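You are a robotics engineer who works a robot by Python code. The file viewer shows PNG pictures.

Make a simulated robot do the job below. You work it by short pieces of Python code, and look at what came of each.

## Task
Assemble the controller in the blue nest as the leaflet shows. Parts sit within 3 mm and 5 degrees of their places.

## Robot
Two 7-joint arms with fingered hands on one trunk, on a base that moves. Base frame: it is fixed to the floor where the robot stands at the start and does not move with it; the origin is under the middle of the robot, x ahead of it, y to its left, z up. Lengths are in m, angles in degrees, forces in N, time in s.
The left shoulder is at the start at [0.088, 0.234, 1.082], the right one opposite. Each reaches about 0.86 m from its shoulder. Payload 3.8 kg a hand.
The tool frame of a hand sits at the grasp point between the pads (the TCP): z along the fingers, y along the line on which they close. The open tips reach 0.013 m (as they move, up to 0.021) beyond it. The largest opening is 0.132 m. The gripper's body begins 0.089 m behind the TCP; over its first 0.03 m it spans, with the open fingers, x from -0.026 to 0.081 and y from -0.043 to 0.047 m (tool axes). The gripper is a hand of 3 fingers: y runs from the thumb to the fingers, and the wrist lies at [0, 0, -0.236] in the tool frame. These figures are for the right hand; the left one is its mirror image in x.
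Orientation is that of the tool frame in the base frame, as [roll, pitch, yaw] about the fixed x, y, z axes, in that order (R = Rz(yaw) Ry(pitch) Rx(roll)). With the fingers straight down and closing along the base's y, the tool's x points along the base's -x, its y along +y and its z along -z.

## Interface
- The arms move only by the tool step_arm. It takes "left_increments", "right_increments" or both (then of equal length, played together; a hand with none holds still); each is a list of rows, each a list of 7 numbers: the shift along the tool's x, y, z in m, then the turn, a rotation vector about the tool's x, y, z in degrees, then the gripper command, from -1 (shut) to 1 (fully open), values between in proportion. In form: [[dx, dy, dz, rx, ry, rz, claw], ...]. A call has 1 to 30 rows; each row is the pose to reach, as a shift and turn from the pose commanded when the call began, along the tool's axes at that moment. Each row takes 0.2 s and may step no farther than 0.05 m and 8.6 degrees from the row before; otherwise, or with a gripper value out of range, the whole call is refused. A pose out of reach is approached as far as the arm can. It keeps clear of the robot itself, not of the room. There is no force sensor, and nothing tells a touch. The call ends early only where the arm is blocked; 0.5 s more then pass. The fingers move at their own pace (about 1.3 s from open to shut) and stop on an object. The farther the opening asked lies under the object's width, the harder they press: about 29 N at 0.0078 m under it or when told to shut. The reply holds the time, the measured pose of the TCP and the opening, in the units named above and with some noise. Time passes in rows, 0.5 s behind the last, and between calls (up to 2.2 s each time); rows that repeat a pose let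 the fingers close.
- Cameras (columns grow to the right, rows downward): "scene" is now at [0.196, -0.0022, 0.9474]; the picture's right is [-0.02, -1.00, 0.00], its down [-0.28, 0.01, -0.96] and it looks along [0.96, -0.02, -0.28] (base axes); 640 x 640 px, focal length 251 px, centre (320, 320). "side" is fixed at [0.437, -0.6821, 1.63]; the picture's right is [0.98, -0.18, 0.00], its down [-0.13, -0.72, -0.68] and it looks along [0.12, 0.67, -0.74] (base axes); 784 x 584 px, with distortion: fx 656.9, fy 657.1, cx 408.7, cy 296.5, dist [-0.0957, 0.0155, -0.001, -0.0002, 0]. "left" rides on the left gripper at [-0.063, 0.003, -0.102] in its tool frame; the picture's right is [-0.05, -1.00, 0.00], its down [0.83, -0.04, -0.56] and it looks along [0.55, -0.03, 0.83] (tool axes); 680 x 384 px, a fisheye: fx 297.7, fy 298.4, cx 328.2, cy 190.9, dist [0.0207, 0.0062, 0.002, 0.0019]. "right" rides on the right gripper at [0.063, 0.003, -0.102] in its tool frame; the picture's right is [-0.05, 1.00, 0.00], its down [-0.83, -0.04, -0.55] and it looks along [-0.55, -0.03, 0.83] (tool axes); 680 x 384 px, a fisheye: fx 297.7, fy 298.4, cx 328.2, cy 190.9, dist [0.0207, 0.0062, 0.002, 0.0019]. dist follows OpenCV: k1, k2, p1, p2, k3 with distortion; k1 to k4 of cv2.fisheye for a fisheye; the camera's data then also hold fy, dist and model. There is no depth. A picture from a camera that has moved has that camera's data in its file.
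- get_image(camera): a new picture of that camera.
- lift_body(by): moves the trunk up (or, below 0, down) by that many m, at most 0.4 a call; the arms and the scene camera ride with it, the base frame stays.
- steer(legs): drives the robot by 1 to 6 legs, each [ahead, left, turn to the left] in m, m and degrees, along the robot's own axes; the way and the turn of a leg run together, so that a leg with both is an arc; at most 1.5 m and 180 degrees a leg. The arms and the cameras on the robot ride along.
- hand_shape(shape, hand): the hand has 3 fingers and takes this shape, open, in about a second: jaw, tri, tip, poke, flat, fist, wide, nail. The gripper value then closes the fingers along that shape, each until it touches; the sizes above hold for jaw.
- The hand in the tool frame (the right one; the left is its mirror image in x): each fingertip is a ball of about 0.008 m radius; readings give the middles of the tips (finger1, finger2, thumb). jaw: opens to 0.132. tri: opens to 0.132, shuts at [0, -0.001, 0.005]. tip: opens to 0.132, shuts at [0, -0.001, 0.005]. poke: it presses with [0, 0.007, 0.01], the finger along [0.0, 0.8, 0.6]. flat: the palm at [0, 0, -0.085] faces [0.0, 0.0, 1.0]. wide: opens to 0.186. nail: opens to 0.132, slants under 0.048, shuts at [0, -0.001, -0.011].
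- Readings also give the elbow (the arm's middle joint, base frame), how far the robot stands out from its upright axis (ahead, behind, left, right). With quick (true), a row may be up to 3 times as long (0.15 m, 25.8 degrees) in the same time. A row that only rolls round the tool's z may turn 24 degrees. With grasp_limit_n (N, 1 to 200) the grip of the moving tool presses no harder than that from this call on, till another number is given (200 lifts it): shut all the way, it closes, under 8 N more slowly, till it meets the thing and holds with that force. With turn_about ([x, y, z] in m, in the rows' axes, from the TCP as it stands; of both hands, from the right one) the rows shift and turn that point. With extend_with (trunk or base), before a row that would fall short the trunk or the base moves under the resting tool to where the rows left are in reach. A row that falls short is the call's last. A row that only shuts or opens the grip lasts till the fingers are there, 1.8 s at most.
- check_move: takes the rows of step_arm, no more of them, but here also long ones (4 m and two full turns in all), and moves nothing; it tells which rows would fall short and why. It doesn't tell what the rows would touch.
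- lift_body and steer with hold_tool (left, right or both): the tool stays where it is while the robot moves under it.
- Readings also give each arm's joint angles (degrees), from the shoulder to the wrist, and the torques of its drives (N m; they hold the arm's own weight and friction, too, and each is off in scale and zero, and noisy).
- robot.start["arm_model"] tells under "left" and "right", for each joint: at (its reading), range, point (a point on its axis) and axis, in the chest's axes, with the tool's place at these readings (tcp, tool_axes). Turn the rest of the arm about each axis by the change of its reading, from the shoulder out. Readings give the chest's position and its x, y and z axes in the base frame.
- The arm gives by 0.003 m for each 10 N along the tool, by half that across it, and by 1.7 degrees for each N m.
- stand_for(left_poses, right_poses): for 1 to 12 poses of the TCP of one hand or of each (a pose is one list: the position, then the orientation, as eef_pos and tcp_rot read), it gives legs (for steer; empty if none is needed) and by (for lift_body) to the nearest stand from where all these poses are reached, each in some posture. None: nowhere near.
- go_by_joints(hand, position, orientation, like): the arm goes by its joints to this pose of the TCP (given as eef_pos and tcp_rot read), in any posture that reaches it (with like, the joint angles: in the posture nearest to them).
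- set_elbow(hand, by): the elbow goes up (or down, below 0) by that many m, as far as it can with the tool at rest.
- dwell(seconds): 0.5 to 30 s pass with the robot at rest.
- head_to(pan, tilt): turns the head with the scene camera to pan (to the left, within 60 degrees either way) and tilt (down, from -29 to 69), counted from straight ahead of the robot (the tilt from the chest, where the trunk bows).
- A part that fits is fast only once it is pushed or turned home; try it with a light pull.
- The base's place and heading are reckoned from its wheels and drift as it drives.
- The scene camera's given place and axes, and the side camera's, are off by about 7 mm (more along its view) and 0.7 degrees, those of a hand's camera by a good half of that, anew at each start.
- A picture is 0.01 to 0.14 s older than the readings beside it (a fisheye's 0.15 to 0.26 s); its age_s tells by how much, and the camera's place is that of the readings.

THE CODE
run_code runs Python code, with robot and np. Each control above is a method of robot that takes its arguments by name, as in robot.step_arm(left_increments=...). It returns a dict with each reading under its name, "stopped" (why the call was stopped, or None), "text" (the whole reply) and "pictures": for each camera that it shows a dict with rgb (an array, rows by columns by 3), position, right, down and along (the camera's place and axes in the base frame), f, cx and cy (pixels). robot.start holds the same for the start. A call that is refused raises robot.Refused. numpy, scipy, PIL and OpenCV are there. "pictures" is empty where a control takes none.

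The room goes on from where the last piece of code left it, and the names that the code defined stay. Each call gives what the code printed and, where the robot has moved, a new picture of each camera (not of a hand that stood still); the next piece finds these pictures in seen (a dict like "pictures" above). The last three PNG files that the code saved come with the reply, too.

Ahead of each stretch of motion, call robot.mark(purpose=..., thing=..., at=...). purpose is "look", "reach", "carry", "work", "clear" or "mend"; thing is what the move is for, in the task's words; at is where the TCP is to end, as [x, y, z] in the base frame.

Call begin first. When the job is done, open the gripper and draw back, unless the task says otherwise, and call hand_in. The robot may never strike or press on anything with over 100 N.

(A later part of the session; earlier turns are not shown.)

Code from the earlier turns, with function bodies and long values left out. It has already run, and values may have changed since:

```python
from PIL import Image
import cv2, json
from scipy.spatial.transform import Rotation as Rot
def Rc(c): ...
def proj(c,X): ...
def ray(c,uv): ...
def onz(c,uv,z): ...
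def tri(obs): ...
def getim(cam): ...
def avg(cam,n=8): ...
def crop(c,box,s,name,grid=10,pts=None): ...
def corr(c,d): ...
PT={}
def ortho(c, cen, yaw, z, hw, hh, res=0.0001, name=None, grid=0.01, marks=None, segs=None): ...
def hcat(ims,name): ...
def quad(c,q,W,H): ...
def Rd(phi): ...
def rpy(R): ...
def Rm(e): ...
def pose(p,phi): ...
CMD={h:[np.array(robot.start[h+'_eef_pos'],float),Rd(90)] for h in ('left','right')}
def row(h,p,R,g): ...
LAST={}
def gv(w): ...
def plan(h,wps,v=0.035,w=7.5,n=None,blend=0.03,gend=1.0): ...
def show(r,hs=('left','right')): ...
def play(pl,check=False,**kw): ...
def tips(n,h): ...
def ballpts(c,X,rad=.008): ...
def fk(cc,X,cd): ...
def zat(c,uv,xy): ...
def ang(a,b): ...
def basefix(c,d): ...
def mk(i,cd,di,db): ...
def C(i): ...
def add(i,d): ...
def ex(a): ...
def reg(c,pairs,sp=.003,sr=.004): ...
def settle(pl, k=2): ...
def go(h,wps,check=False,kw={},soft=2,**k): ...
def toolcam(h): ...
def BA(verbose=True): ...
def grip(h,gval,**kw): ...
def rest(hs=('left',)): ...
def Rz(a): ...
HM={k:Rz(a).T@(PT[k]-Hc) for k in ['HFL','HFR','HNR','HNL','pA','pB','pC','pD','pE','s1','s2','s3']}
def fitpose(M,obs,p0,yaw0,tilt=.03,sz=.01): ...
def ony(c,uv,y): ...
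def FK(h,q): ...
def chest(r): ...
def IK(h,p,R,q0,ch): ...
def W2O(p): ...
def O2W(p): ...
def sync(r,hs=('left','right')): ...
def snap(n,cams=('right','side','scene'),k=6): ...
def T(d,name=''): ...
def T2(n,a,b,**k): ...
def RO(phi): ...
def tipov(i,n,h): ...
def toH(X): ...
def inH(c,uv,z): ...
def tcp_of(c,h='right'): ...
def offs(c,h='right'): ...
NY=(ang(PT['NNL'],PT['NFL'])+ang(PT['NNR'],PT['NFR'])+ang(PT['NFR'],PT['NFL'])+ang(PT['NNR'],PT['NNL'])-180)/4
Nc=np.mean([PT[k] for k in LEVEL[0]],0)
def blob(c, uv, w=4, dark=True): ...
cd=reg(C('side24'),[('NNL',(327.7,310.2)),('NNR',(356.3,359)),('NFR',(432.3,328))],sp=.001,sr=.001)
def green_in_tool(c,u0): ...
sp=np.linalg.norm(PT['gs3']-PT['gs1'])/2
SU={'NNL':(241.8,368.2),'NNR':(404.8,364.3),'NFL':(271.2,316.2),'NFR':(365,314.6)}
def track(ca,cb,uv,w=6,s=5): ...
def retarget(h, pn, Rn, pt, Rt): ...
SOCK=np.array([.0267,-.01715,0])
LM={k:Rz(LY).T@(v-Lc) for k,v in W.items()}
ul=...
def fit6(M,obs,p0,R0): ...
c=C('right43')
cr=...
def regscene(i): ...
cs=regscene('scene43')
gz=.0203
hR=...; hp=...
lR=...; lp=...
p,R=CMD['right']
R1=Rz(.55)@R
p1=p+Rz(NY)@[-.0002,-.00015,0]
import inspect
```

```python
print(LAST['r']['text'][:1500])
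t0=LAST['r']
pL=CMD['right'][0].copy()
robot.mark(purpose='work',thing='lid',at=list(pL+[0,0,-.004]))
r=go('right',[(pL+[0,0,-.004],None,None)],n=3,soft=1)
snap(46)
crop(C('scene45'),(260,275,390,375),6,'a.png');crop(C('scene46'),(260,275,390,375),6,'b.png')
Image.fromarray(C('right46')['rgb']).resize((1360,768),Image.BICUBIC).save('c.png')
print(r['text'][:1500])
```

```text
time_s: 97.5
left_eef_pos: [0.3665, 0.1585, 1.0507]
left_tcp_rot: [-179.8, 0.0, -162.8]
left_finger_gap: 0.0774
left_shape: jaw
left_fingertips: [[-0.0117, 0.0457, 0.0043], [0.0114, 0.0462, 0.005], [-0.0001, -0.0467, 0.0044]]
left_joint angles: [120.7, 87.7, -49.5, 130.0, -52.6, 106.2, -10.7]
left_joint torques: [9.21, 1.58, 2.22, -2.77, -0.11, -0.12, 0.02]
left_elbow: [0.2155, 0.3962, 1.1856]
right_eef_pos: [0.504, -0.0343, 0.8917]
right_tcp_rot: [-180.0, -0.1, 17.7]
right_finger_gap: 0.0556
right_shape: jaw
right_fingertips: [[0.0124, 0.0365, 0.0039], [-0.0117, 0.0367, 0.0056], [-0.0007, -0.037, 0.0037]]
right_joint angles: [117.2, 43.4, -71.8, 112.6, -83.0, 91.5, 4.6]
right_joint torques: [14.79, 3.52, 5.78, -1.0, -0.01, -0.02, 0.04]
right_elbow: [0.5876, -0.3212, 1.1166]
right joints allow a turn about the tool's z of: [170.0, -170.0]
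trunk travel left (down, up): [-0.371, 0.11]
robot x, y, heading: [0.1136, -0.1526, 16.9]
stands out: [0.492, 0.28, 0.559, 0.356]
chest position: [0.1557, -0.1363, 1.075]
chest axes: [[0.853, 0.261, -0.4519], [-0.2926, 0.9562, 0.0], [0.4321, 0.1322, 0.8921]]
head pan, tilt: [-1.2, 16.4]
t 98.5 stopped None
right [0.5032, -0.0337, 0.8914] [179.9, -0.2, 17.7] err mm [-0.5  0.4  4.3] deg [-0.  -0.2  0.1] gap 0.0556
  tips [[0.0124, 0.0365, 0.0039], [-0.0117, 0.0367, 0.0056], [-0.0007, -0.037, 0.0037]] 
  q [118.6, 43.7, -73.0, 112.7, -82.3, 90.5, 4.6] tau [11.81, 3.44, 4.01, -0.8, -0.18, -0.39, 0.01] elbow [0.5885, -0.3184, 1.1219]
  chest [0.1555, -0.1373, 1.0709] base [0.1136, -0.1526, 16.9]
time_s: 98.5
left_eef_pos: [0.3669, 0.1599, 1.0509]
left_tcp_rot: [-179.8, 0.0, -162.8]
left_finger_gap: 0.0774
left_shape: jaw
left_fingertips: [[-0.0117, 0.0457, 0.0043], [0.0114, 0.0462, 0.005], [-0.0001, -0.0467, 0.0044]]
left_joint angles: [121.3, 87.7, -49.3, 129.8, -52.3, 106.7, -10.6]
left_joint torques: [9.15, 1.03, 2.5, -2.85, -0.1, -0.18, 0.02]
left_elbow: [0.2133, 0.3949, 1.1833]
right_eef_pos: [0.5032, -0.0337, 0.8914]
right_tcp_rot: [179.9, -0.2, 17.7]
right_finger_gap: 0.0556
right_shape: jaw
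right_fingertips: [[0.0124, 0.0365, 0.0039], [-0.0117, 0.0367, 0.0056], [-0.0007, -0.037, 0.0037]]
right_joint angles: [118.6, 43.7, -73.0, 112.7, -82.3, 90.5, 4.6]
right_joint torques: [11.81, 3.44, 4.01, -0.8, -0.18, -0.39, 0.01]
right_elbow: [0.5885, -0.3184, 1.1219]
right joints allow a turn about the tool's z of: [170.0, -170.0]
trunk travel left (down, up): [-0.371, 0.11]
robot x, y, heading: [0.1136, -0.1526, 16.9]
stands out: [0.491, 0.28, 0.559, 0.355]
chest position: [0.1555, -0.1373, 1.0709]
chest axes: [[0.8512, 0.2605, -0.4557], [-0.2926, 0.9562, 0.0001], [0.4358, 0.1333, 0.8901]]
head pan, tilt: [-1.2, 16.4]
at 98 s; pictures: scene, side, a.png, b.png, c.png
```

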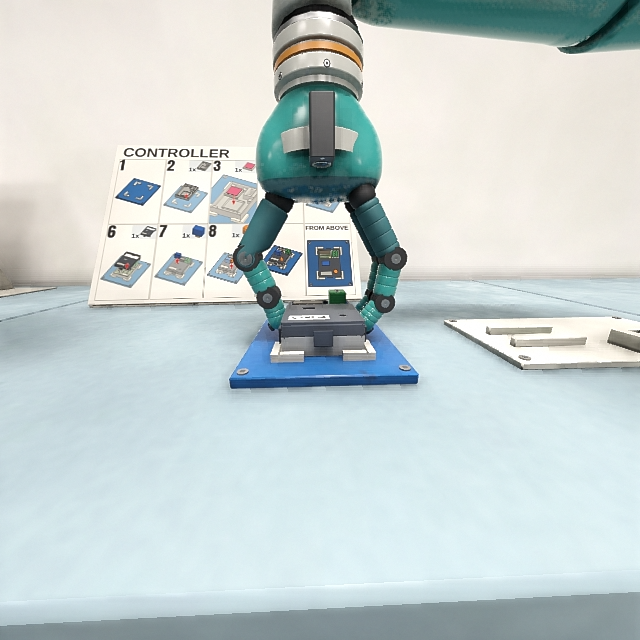

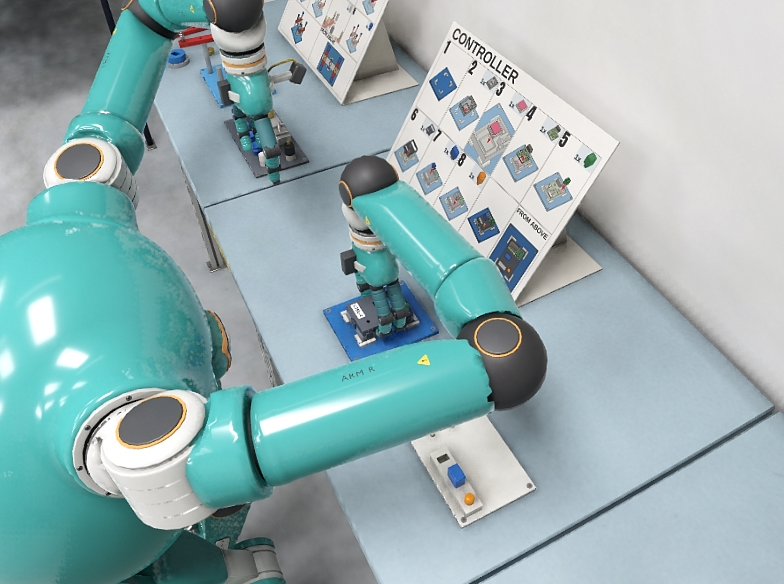

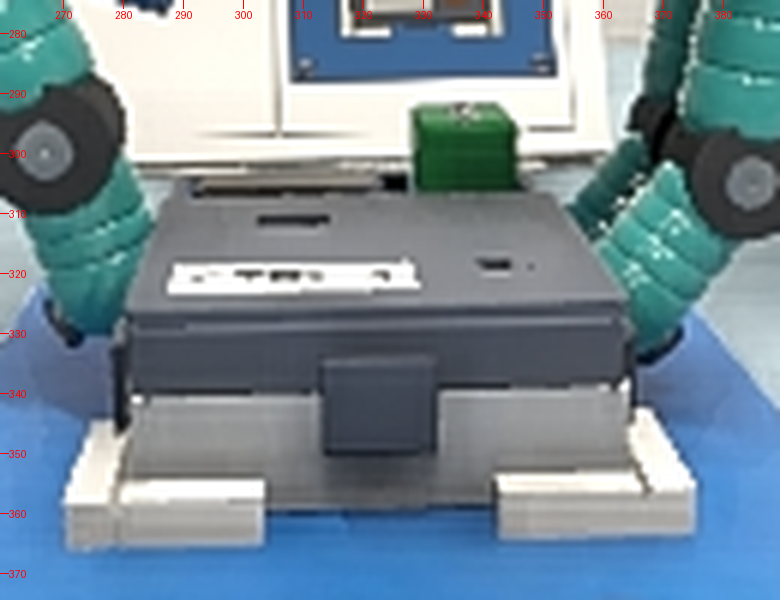

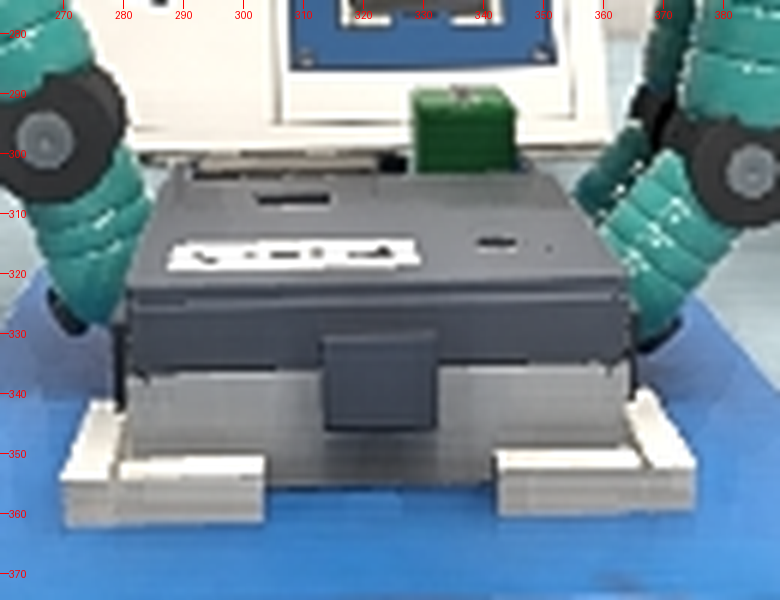

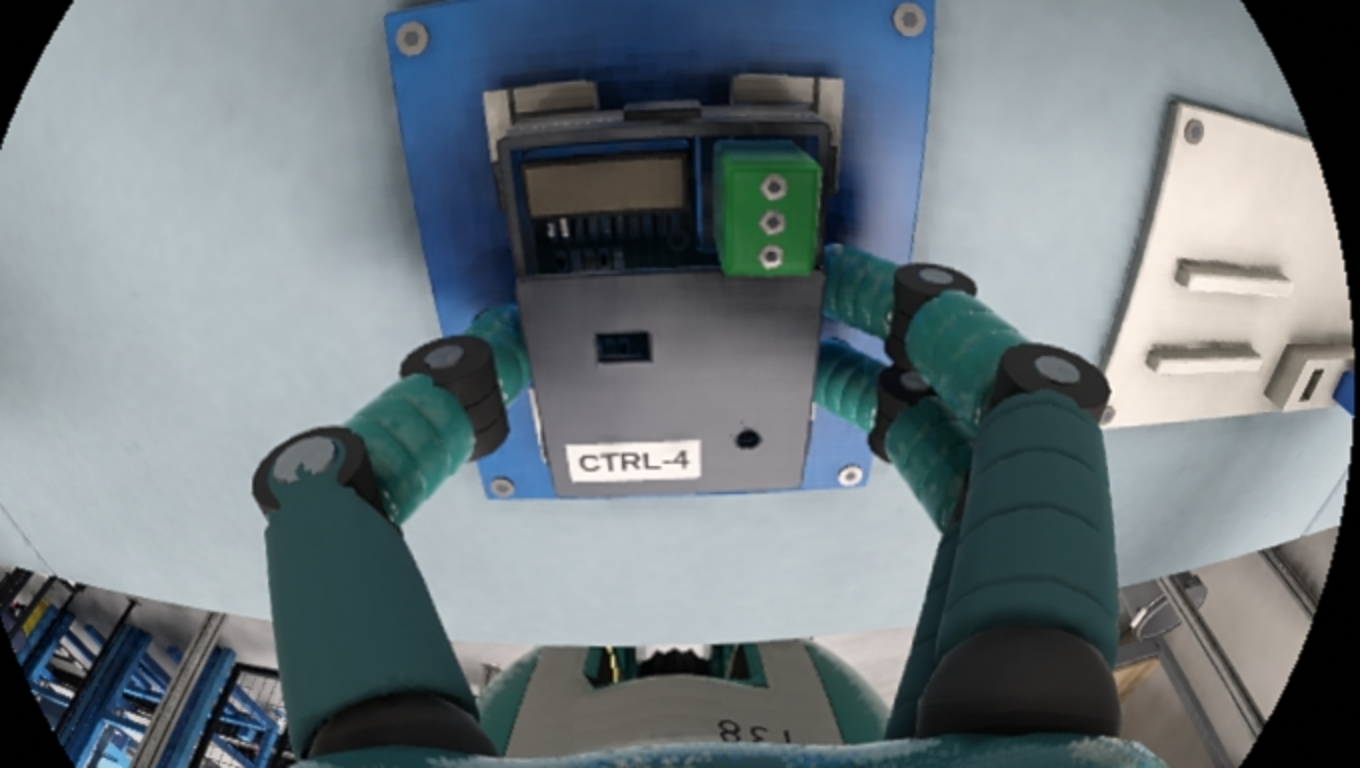

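```python
robot.mark(purpose='work',thing='lid',at=list(pL+[0,0,.0025]))
r=go('right',[(pL+[0,0,.0025],None,None)],n=3,soft=1)
snap(47)
crop(C('scene45'),(260,275,390,375),6,'a.png');crop(C('scene47'),(260,275,390,375),6,'b.png')
Image.fromarray(C('right47')['rgb']).resize((1360,768),Image.BICUBIC).save('c.png')
```

```text
t 99.5 stopped None
right [0.5038, -0.035, 0.8929] [-180.0, 0.0, 17.7] err mm [ 0.1 -0.9 -0.7] deg [0.  0.  0.1] gap 0.0557
  tips [[0.0124, 0.0365, 0.0039], [-0.0117, 0.0367, 0.0056], [-0.0007, -0.037, 0.0037]] 
  q [118.7, 43.9, -72.8, 112.6, -81.9, 90.7, 4.5] tau [15.84, 4.71, 6.83, -1.47, -0.05, 0.05, -0.04] elbow [0.5893, -0.3196, 1.122]
  chest [0.1558, -0.1372, 1.0709] base [0.1136, -0.1526, 16.9]
at 100 s; pictures: scene, side, a.png, b.png, c.png
```

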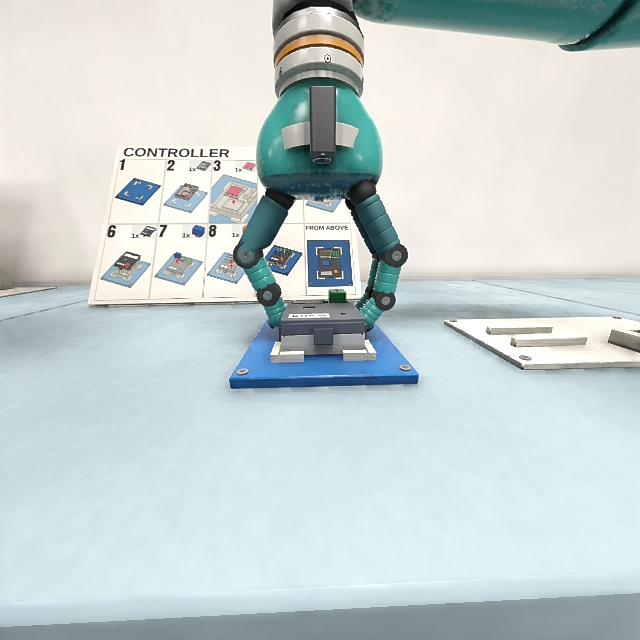

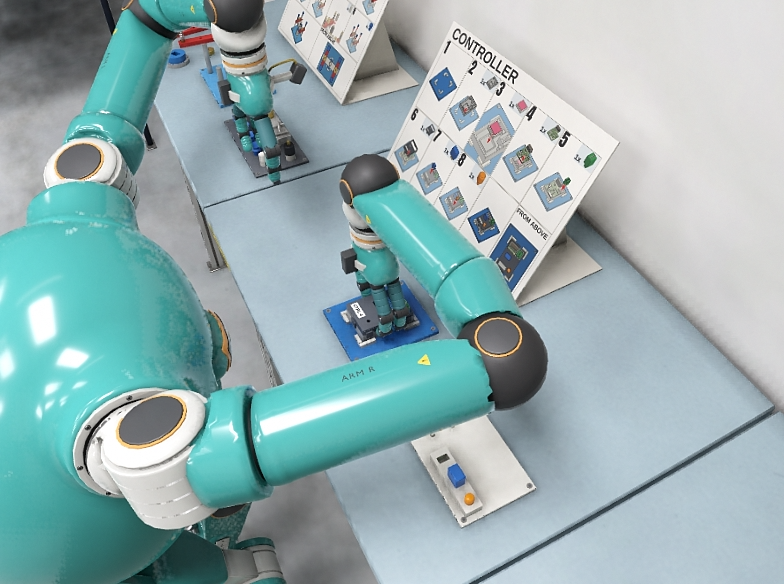

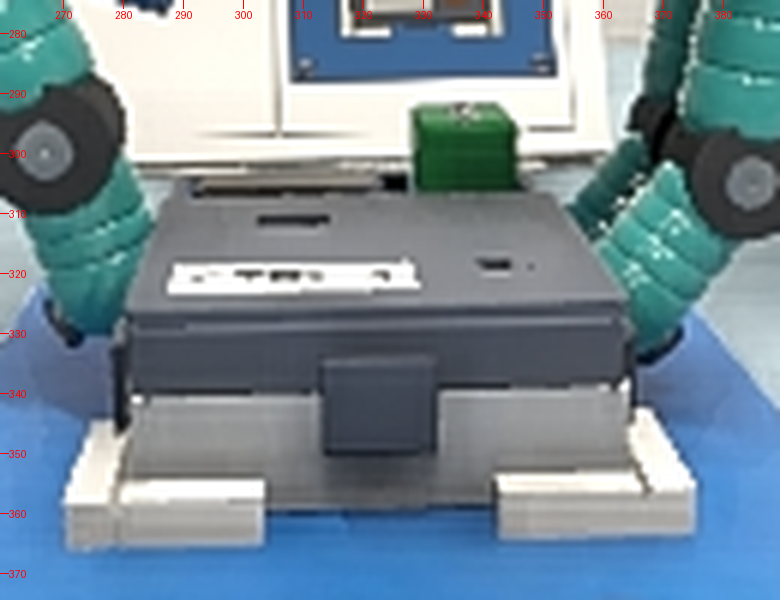

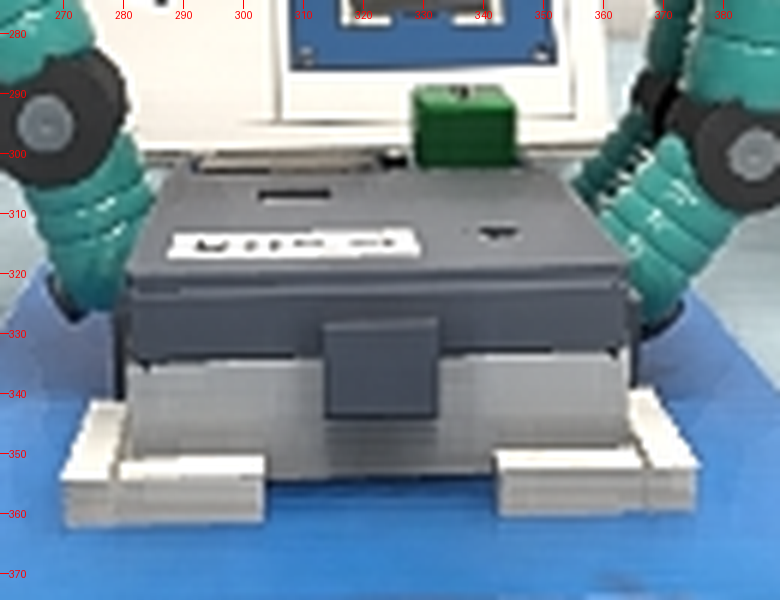

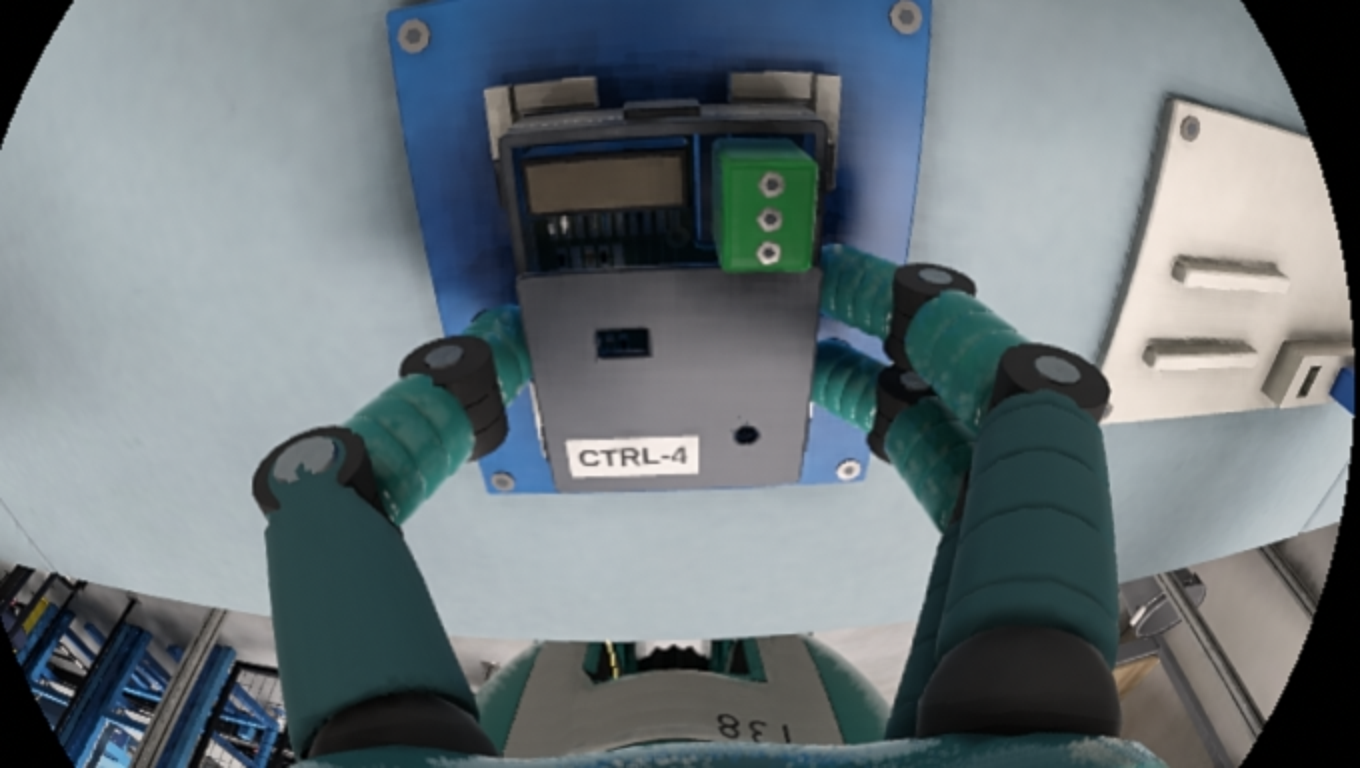

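```python
c5,c6,c7=C('right45'),C('right46'),C('right47')
lidp=np.array([[624,341],[747,433],[568,439],[700,435],[700,470],[572,474],[662,107],[528,274],[600,458],[680,455]])/2-.25
brd=np.array([[773,185],[771,219],[769,253],[530,165],[684,155],[684,203],[536,212],[560,225],[590,225]])/2-.25
nst=np.array([[415,38],[906,20],[504,483],[848,471]])/2-.25
np.set_printoptions(suppress=True,linewidth=150)
for nm,P in (('lid',lidp),('board',brd),('nest',nst)):
    a=track(c5,c6,P,5,5)-P; b=track(c5,c7,P,5,5)-P
    print(nm);print(np.round(np.c_[P,a,b],2))
ims=[]
for c in (c5,c6,c7):
    ims.append(Image.fromarray(c['rgb'][35:145,235:430]).resize((195*5,110*5),Image.BICUBIC))
for i,im in enumerate(ims): im.save('abc'[i]+'.png')
```

```text
lid
[[311.75 170.25  -0.6    2.3   -0.6    0.1 ]
 [373.25 216.25   0.4    2.9   -0.5    0.7 ]
 [283.75 219.25  -0.3    2.5   -0.3    0.2 ]
 [349.75 217.25   0.5    2.6   -0.3    0.8 ]
 [349.75 234.75   0.1    2.9   -0.8    0.9 ]
 [285.75 236.75  -0.4    2.6   -0.3    0.4 ]
 [330.75  53.25  -5.1    1.1    0.8    0.1 ]
 [263.75 136.75  -0.7    1.8   -0.6    0.2 ]
 [299.75 228.75  -0.2    2.6   -0.4    0.3 ]
 [339.75 227.25   0.1    2.6   -0.5    0.8 ]]
board
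[[386.25  92.25   0.6    0.9   -0.6   -0.6 ]
 [385.25 109.25   0.6    1.2   -0.6   -0.6 ]
 [384.25 126.25   0.5    1.5   -0.7   -0.4 ]
 [264.75  82.25  -2.1    0.7   -1.4   -0.2 ]
 [341.75  77.25  -0.1    0.3   -1.    -0.6 ]
 [341.75 101.25  -0.1    1.    -1.1   -0.7 ]
 [267.75 105.75  -1.5    1.1   -1.3   -0.3 ]
 [279.75 112.25  -1.1    1.9   -1.1    0.2 ]
 [294.75 112.25   5.6   -0.8   -0.3   -1.8 ]]
nest
[[207.25  18.75  -2.    -0.1   -1.    -1.2 ]
 [452.75   9.75   1.5   -0.2   -0.3   -1.5 ]
 [251.75 241.25  -1.     2.3   -0.9   -0.5 ]
 [423.75 235.25   0.8    2.1   -0.2   -0.7 ]]
at 100 s; pictures: a.png, b.png, c.png
```

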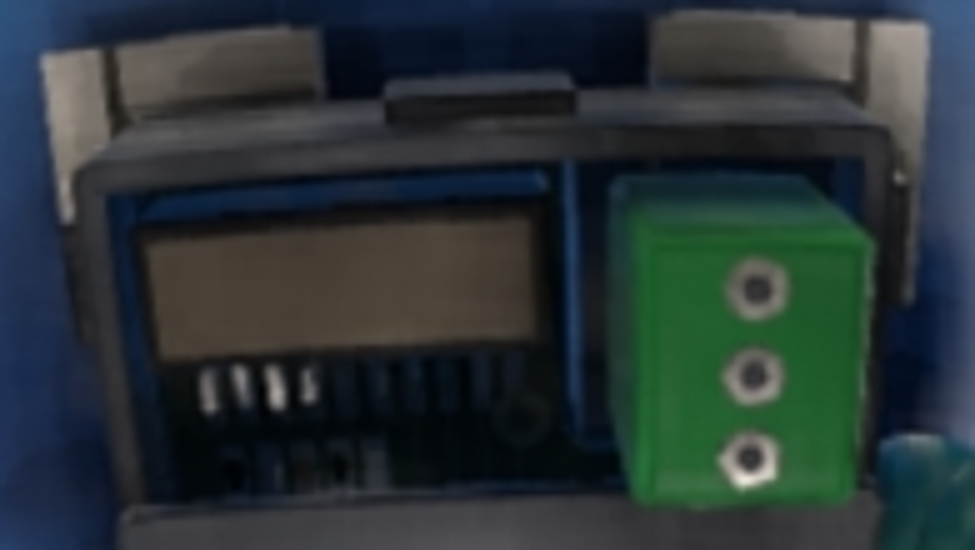

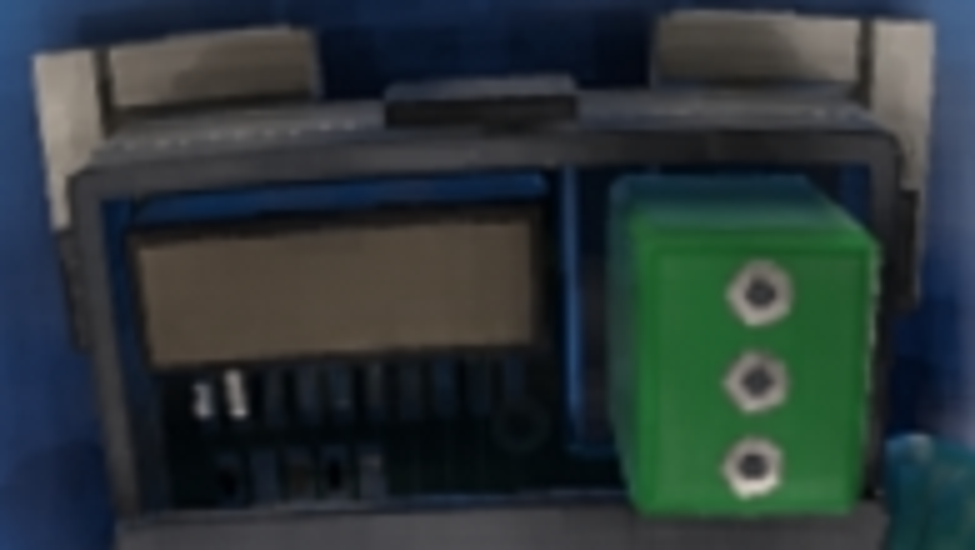

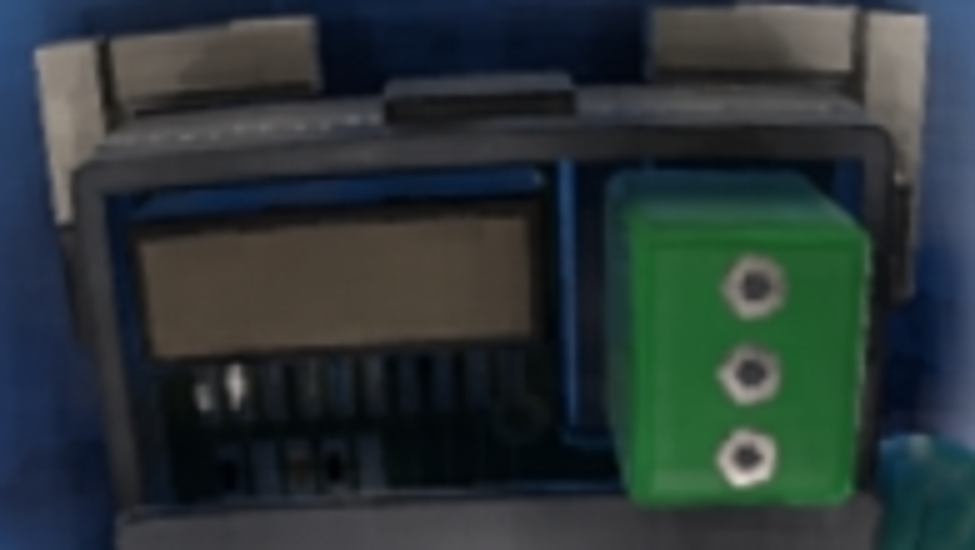

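```python
p,R=CMD['right']; p=p.copy()
pP=pL+hR@np.array([-.006,0,0]); 
robot.mark(purpose='work',thing='lid',at=[pP[0],pP[1],.8995])
go_=gv(.072)
rows=[(pL+[0,0,.0008],R,-1),(pL,R,-1),(pL,R,go_),(pL,R,go_),(pL+[0,0,.002],R,go_),(pL+[0,0,.010]+hR@[-.002,0,0],R,go_),(np.r_[pP[:2],.911]+hR@[.001,0,0],R,go_),(np.r_[pP[:2],.915],R,gv(.066))]
r=play({'right':rows})
rows=[(np.r_[pP[:2],.915],R,gv(.04)),(np.r_[pP[:2],.9145],R,gv(.015)),(np.r_[pP[:2],.9135],R,-1),(np.r_[pP[:2],.9115],R,-1),(np.r_[pP[:2],.9085],R,-1),(np.r_[pP[:2],.9055],R,-1),(np.r_[pP[:2],.9025],R,-1),(np.r_[pP[:2],.9005],R,-1),(np.r_[pP[:2],.8995],R,-1)]
if not r['stopped']: r=play({'right':rows},grasp_limit_n=25)
snap(48)
crop(C('scene48'),(260,255,390,375),6,'b.png')
Image.fromarray(C('right48')['rgb']).resize((1360,768),Image.BICUBIC).save('c.png')
```

```text
t 102.4 stopped None
right [0.4974, -0.0372, 0.916] [-180.0, -0.1, 17.7] err mm [-0.6 -1.3  1. ] deg [ 0.  -0.1  0.1] gap 0.0656
  tips [[0.0128, 0.0405, 0.0049], [-0.0119, 0.0406, 0.0055], [-0.0006, -0.0424, 0.0037]] 
  q [120.7, 44.4, -70.9, 113.3, -79.3, 92.4, 5.5] tau [14.42, 3.6, 5.98, -1.5, 0.01, 0.01, -0.06] elbow [0.588, -0.3246, 1.1335]
  chest [0.1557, -0.1372, 1.0709] base [0.1136, -0.1526, 16.9]
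t 105.5 stopped None
right [0.4979, -0.0365, 0.9067] [-179.7, -0.3, 17.6] err mm [-0.1 -0.6  7.2] deg [ 0.4 -0.2 -0. ] gap 0.0001
  tips [[0.0126, 0.0012, 0.0026], [-0.0116, 0.0014, 0.0028], [0.0006, -0.0012, 0.0004]] 
  q [119.7, 44.2, -71.4, 113.5, -80.5, 91.6, 5.5] tau [8.9, 1.25, 1.56, -0.45, -0.33, -0.54, 0.06] elbow [0.5894, -0.3215, 1.1298]
  chest [0.155, -0.1377, 1.0711] base [0.1136, -0.1526, 16.9]
at 106 s; pictures: scene, right, side, b.png, c.png
```

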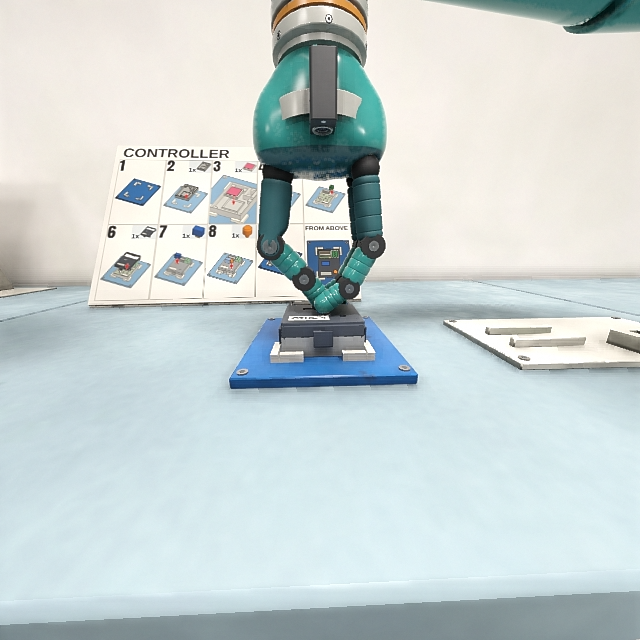

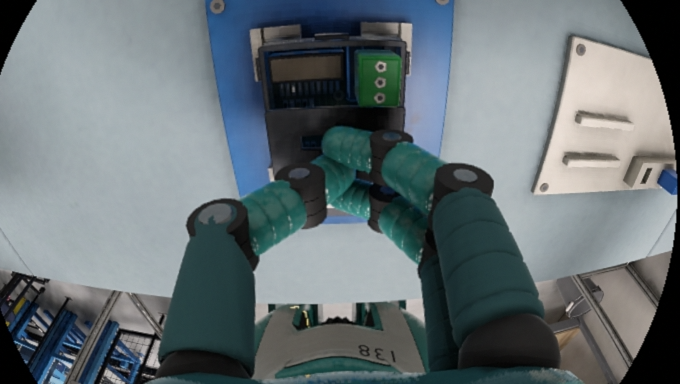

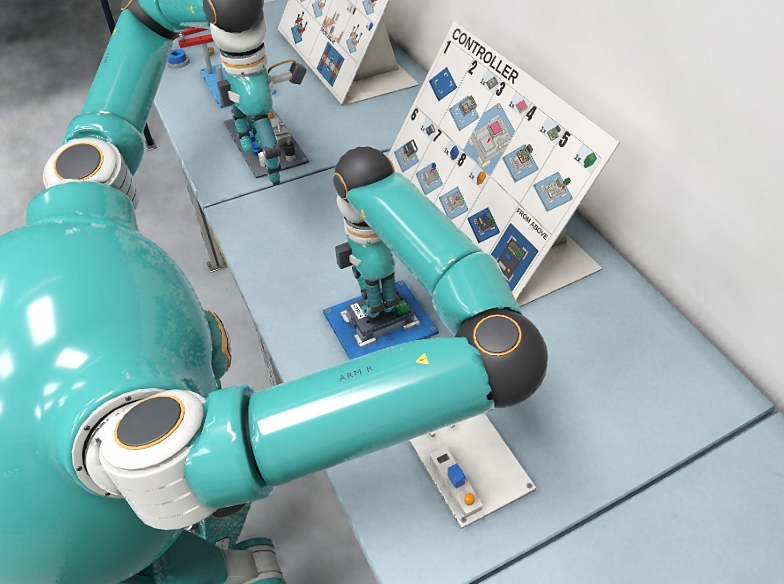

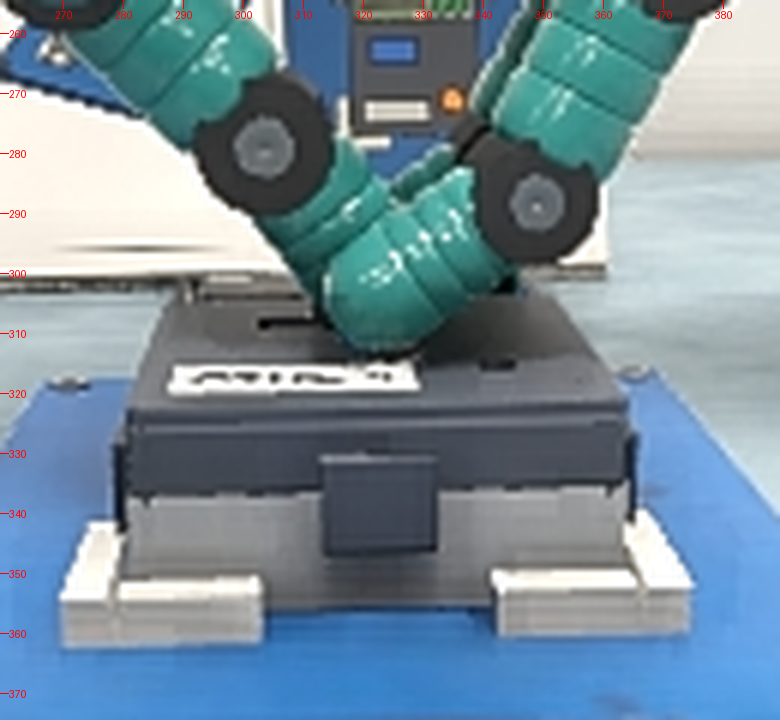

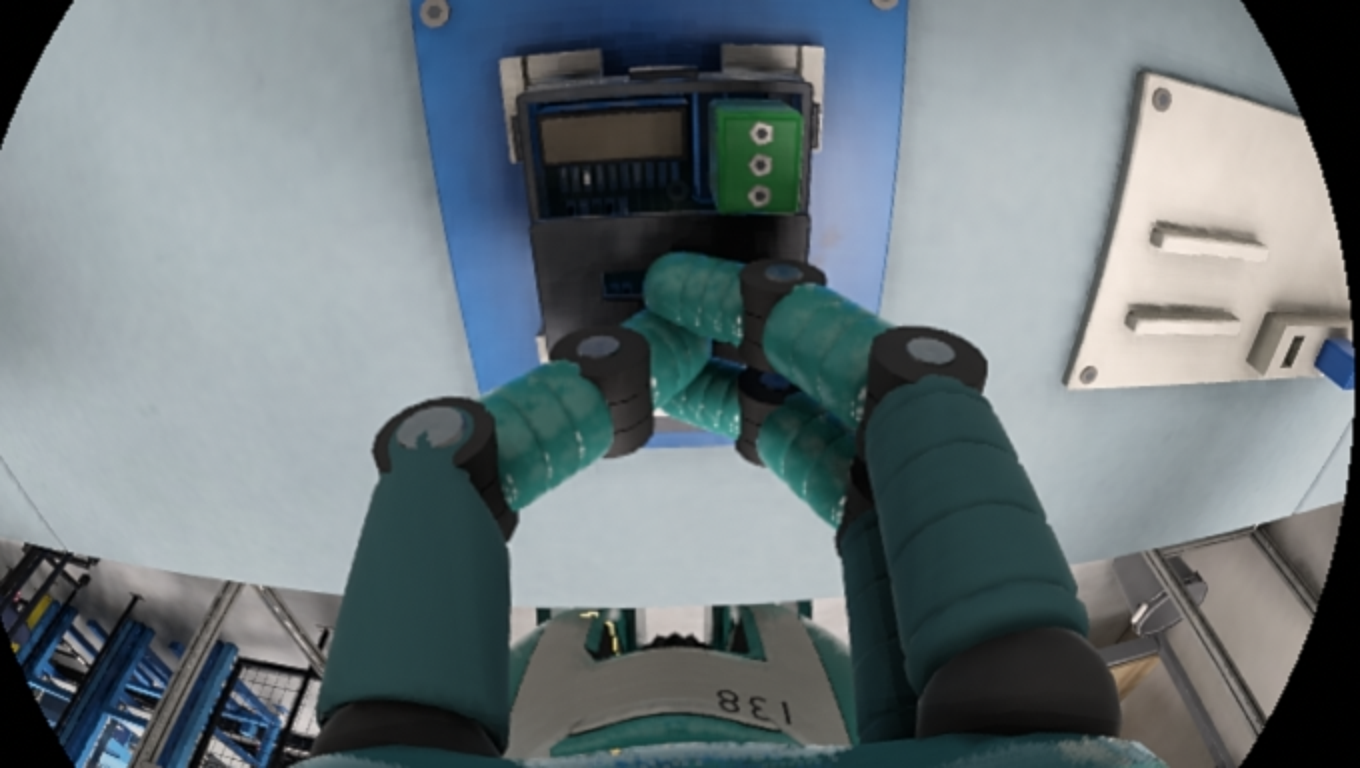

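```python
p,R=CMD['right']; p=p.copy()
robot.mark(purpose='work',thing='lid',at=[p[0],p[1],.8955])
r=play({'right':[(p+[0,0,-.0025],R,-1),(p+[0,0,-.004],R,-1)]})
bc=np.array([0.5625,-0.3187,0.898]); oT=np.array([.0012,-.001,0])
hov=np.r_[bc[:2]-oT[:2],.928]
robot.mark(purpose='reach',thing='blue block',at=list(bc-oT))
wps=[(np.r_[p[:2],.94],R,-1),(np.r_[(p[:2]*.2+hov[:2]*.8),.955],Rd(212),gv(.034)),(hov,Rd(197.3),gv(.034))]
go('right',wps,check=True,v=.04,w=8,blend=.02)
r=go('right',wps,v=.04,w=8,blend=.02,soft=3)
snap(49)
Image.fromarray(C('right49')['rgb']).resize((1360,768),Image.BICUBIC).save('c.png')
crop(C('scene49'),(260,275,390,375),6,'b.png')
```

```text
t 106.1 stopped None
right [0.4979, -0.0363, 0.9065] [-179.8, -0.4, 17.8] err mm [-0.1 -0.4 11. ] deg [ 0.3 -0.3  0.2] gap 0.0001
  tips [[0.0126, 0.0012, 0.0026], [-0.0116, 0.0014, 0.0028], [0.0006, -0.0012, 0.0004]] 
  q [119.6, 44.2, -71.4, 113.5, -80.7, 91.6, 5.6] tau [5.88, 0.58, -0.71, -0.02, -0.42, -0.82, 0.04] elbow [0.5894, -0.3215, 1.1298]
  chest [0.155, -0.1372, 1.0713] base [0.1136, -0.1526, 16.9]
every row is in reach
right fingertips at the last pose, as now bent (base frame): [[0.563, -0.33, 0.925], [0.556, -0.307, 0.925], [0.562, -0.318, 0.927]]
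t 109.7 stopped None
right [0.5599, -0.3179, 0.9279] [-180.0, -0.2, -72.5] err mm [-1.4 -0.2 -0.1] deg [-0.2 -0.1  0.2] gap 0.0341
  tips [[0.0121, 0.0247, 0.0051], [-0.0117, 0.0252, 0.0046], [0.0001, -0.0258, 0.0045]] 
  q [108.4, 100.6, -67.8, 132.2, -72.3, 88.7, 57.5] tau [7.36, 4.39, 5.28, -1.95, -0.05, -0.01, -0.04] elbow [0.4595, -0.5975, 1.1651]
  chest [0.1551, -0.1368, 1.0741] base [0.1136, -0.1526, 16.9]
at 110 s; pictures: scene, right, side, c.png, b.png
```

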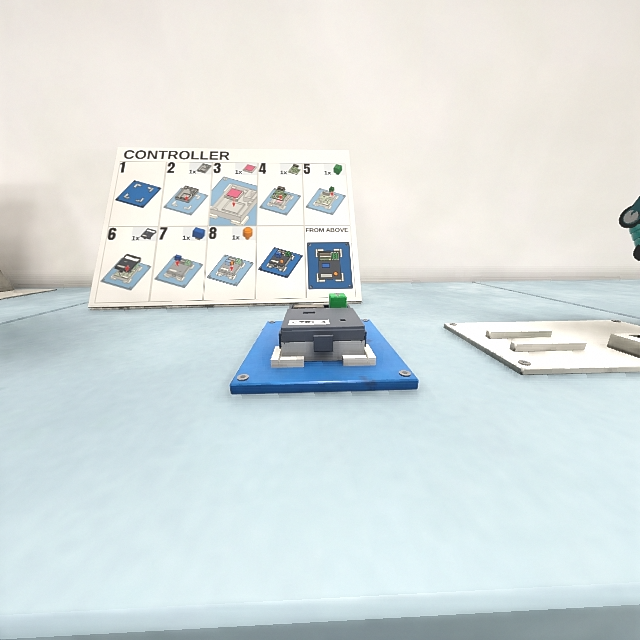

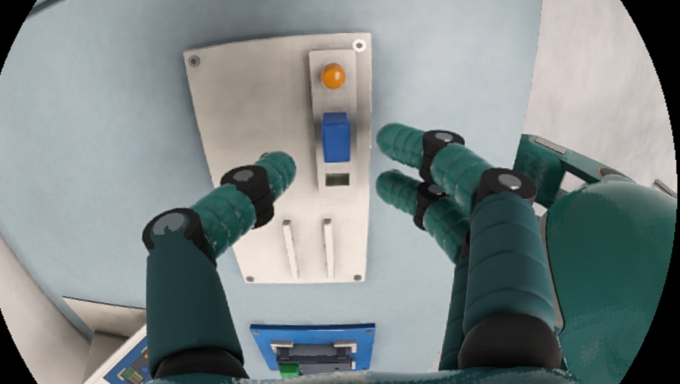

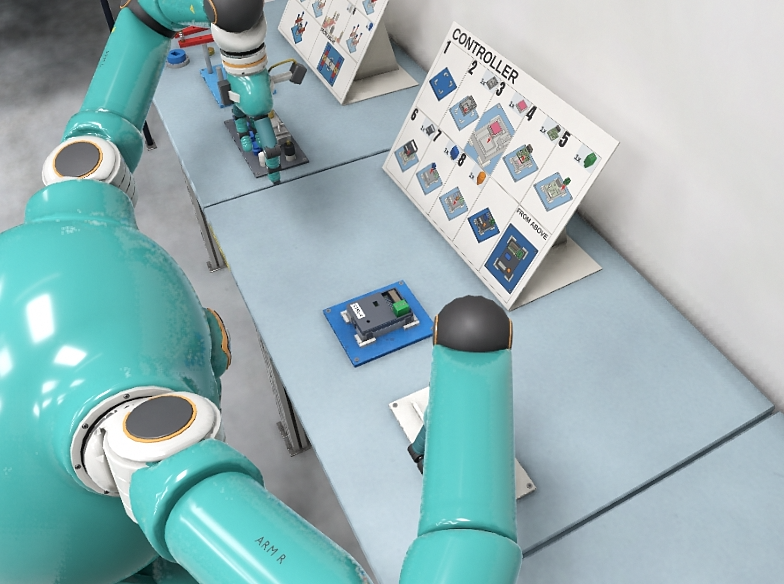

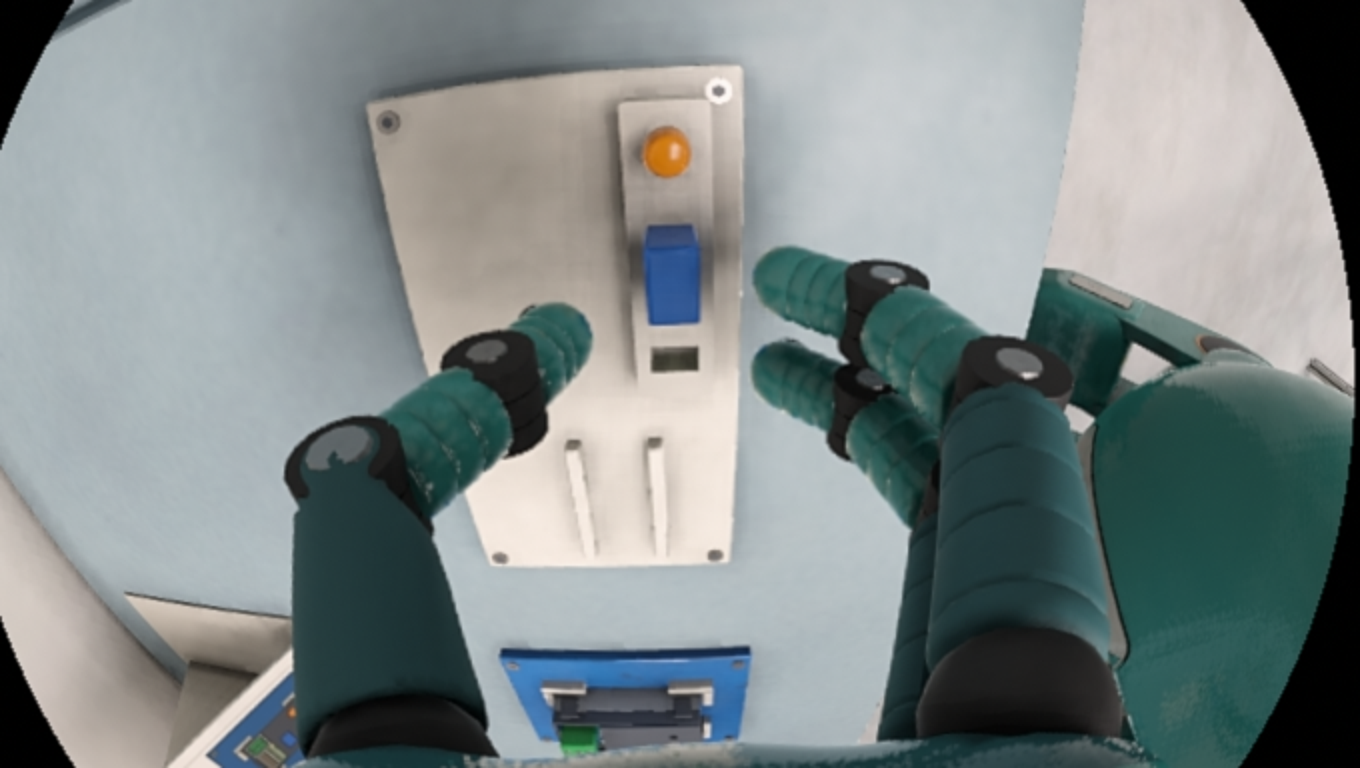

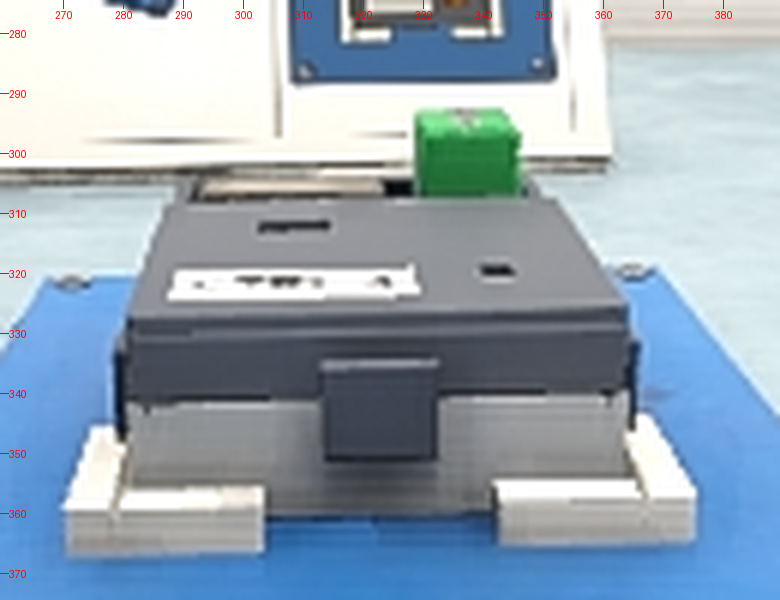

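```python
c=C('right49')
uv={k:blob(c,np.array(v)/2-.25,3) for k,v in dict(TFR=(387,122),TNR=(718,91),TFL=(500,558),TNL=(714,555)).items()}
print(uv)
cr=reg(c,list(uv.items())); o,rv=offs(cr); cr49=cr
crop(cr,(300,50,375,195),7,'a.png',grid=10)
ortho(cr,bc,NY,.898,.025,.02,res=.00005,name='b.png',grid=.005)
ortho(cr,[.571,-.349],NY,.888,.015,.015,res=.00005,name='c.png',grid=.005)
```

```text
{'TFR': array([193.1182,  61.0459]), 'TNR': array([358.8113,  45.0464]), 'TFL': array([249.5903, 278.8576]), 'TNL': array([356.6888, 277.0989])}
shift [-0.4 -0.5 -0.1] [ 0.05  0.04 -0.02] res 0.1
true tcp [ 0.5632 -0.3195  0.9285] minus cmd mm [ 1.9 -1.8  0.5] deg [-0.19 -0.09  0.38]
at 110 s; pictures: a.png, b.png, c.png
```

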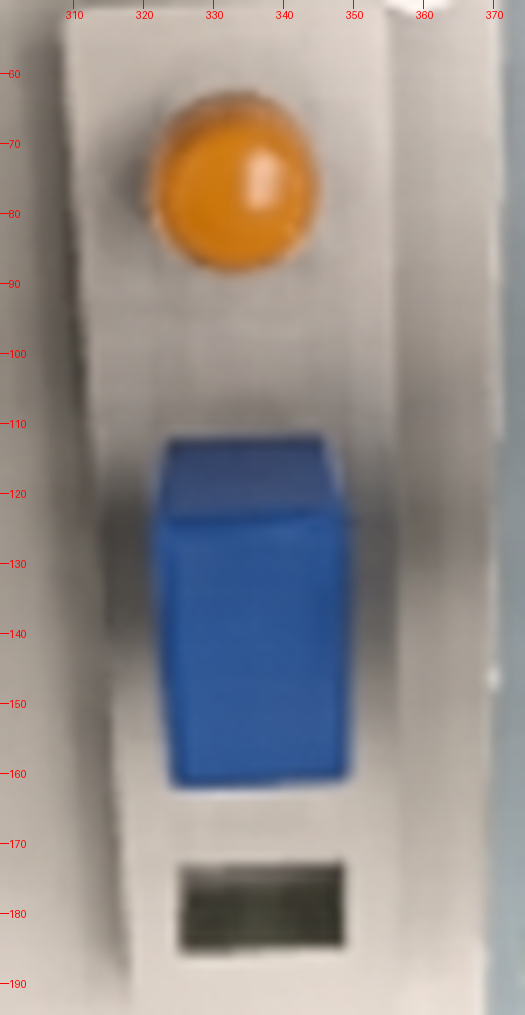

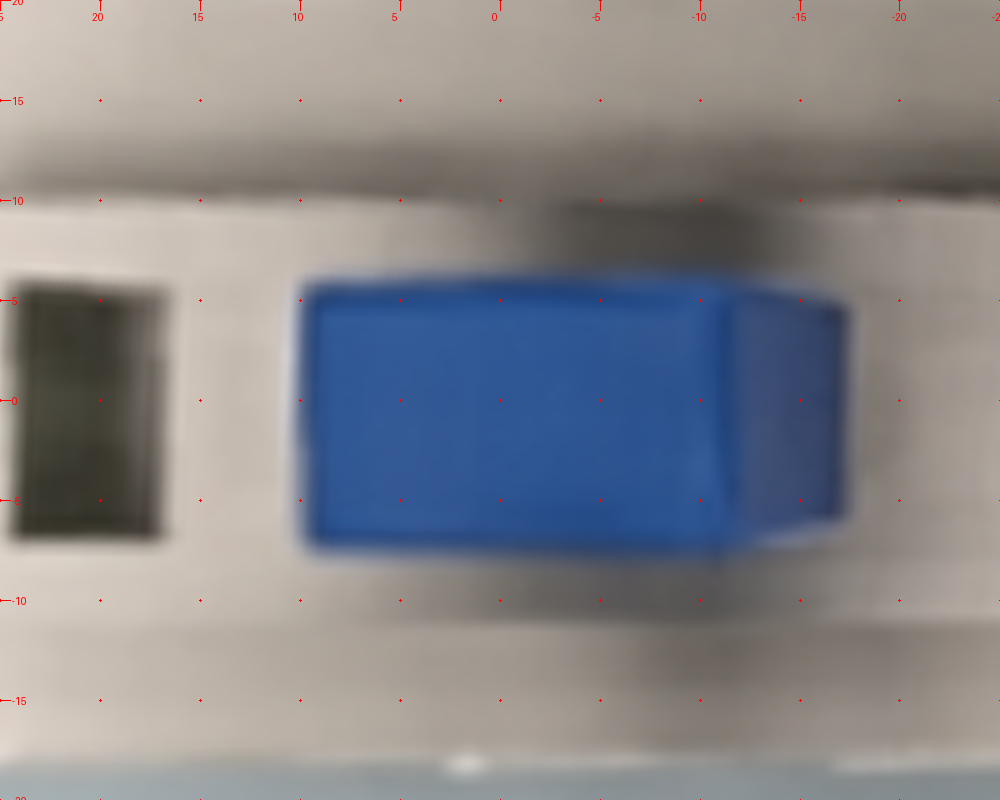

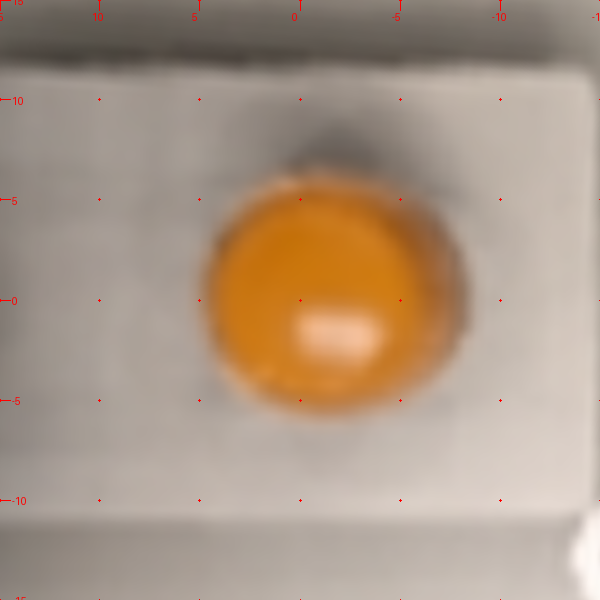

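```python
bc2=bc+Rz(NY)@np.array([-.0007,-.0006,0]); 
tg=np.r_[bc2[:2],.8975]-o; Rg=Rd(196.9)
robot.mark(purpose='reach',thing='blue block',at=list(tg))
pl=settle(plan('right',[(np.r_[tg[:2],.915],Rg,gv(.028)),(tg,Rg,gv(.024))],v=.015,blend=.005),1)
pl+=[(tg,Rg,-1)]
r=play({'right':pl},grasp_limit_n=8)
snap(50)
c=C('right50')
crop(c,(270,80,410,220),6,'a.png',grid=10)
```

```text
t 112.0 stopped None
right [0.5611, -0.3192, 0.897] [-180.0, -0.3, -73.0] err mm [ 1.  -1.5 -0. ] deg [-0.3 -0.1  0.1] gap 0.0116
  tips [[0.0124, 0.0132, 0.0047], [-0.0116, 0.0123, 0.0049], [0.0, -0.0138, 0.0039]] 
  q [104.3, 100.1, -69.6, 133.8, -76.8, 84.5, 58.7] tau [7.47, 4.12, 5.12, -1.58, -0.05, -0.04, 0.04] elbow [0.4581, -0.5993, 1.1547]
  chest [0.1552, -0.1368, 1.0741] base [0.1136, -0.1526, 16.9]
at 112 s; pictures: scene, right, side, a.png
```

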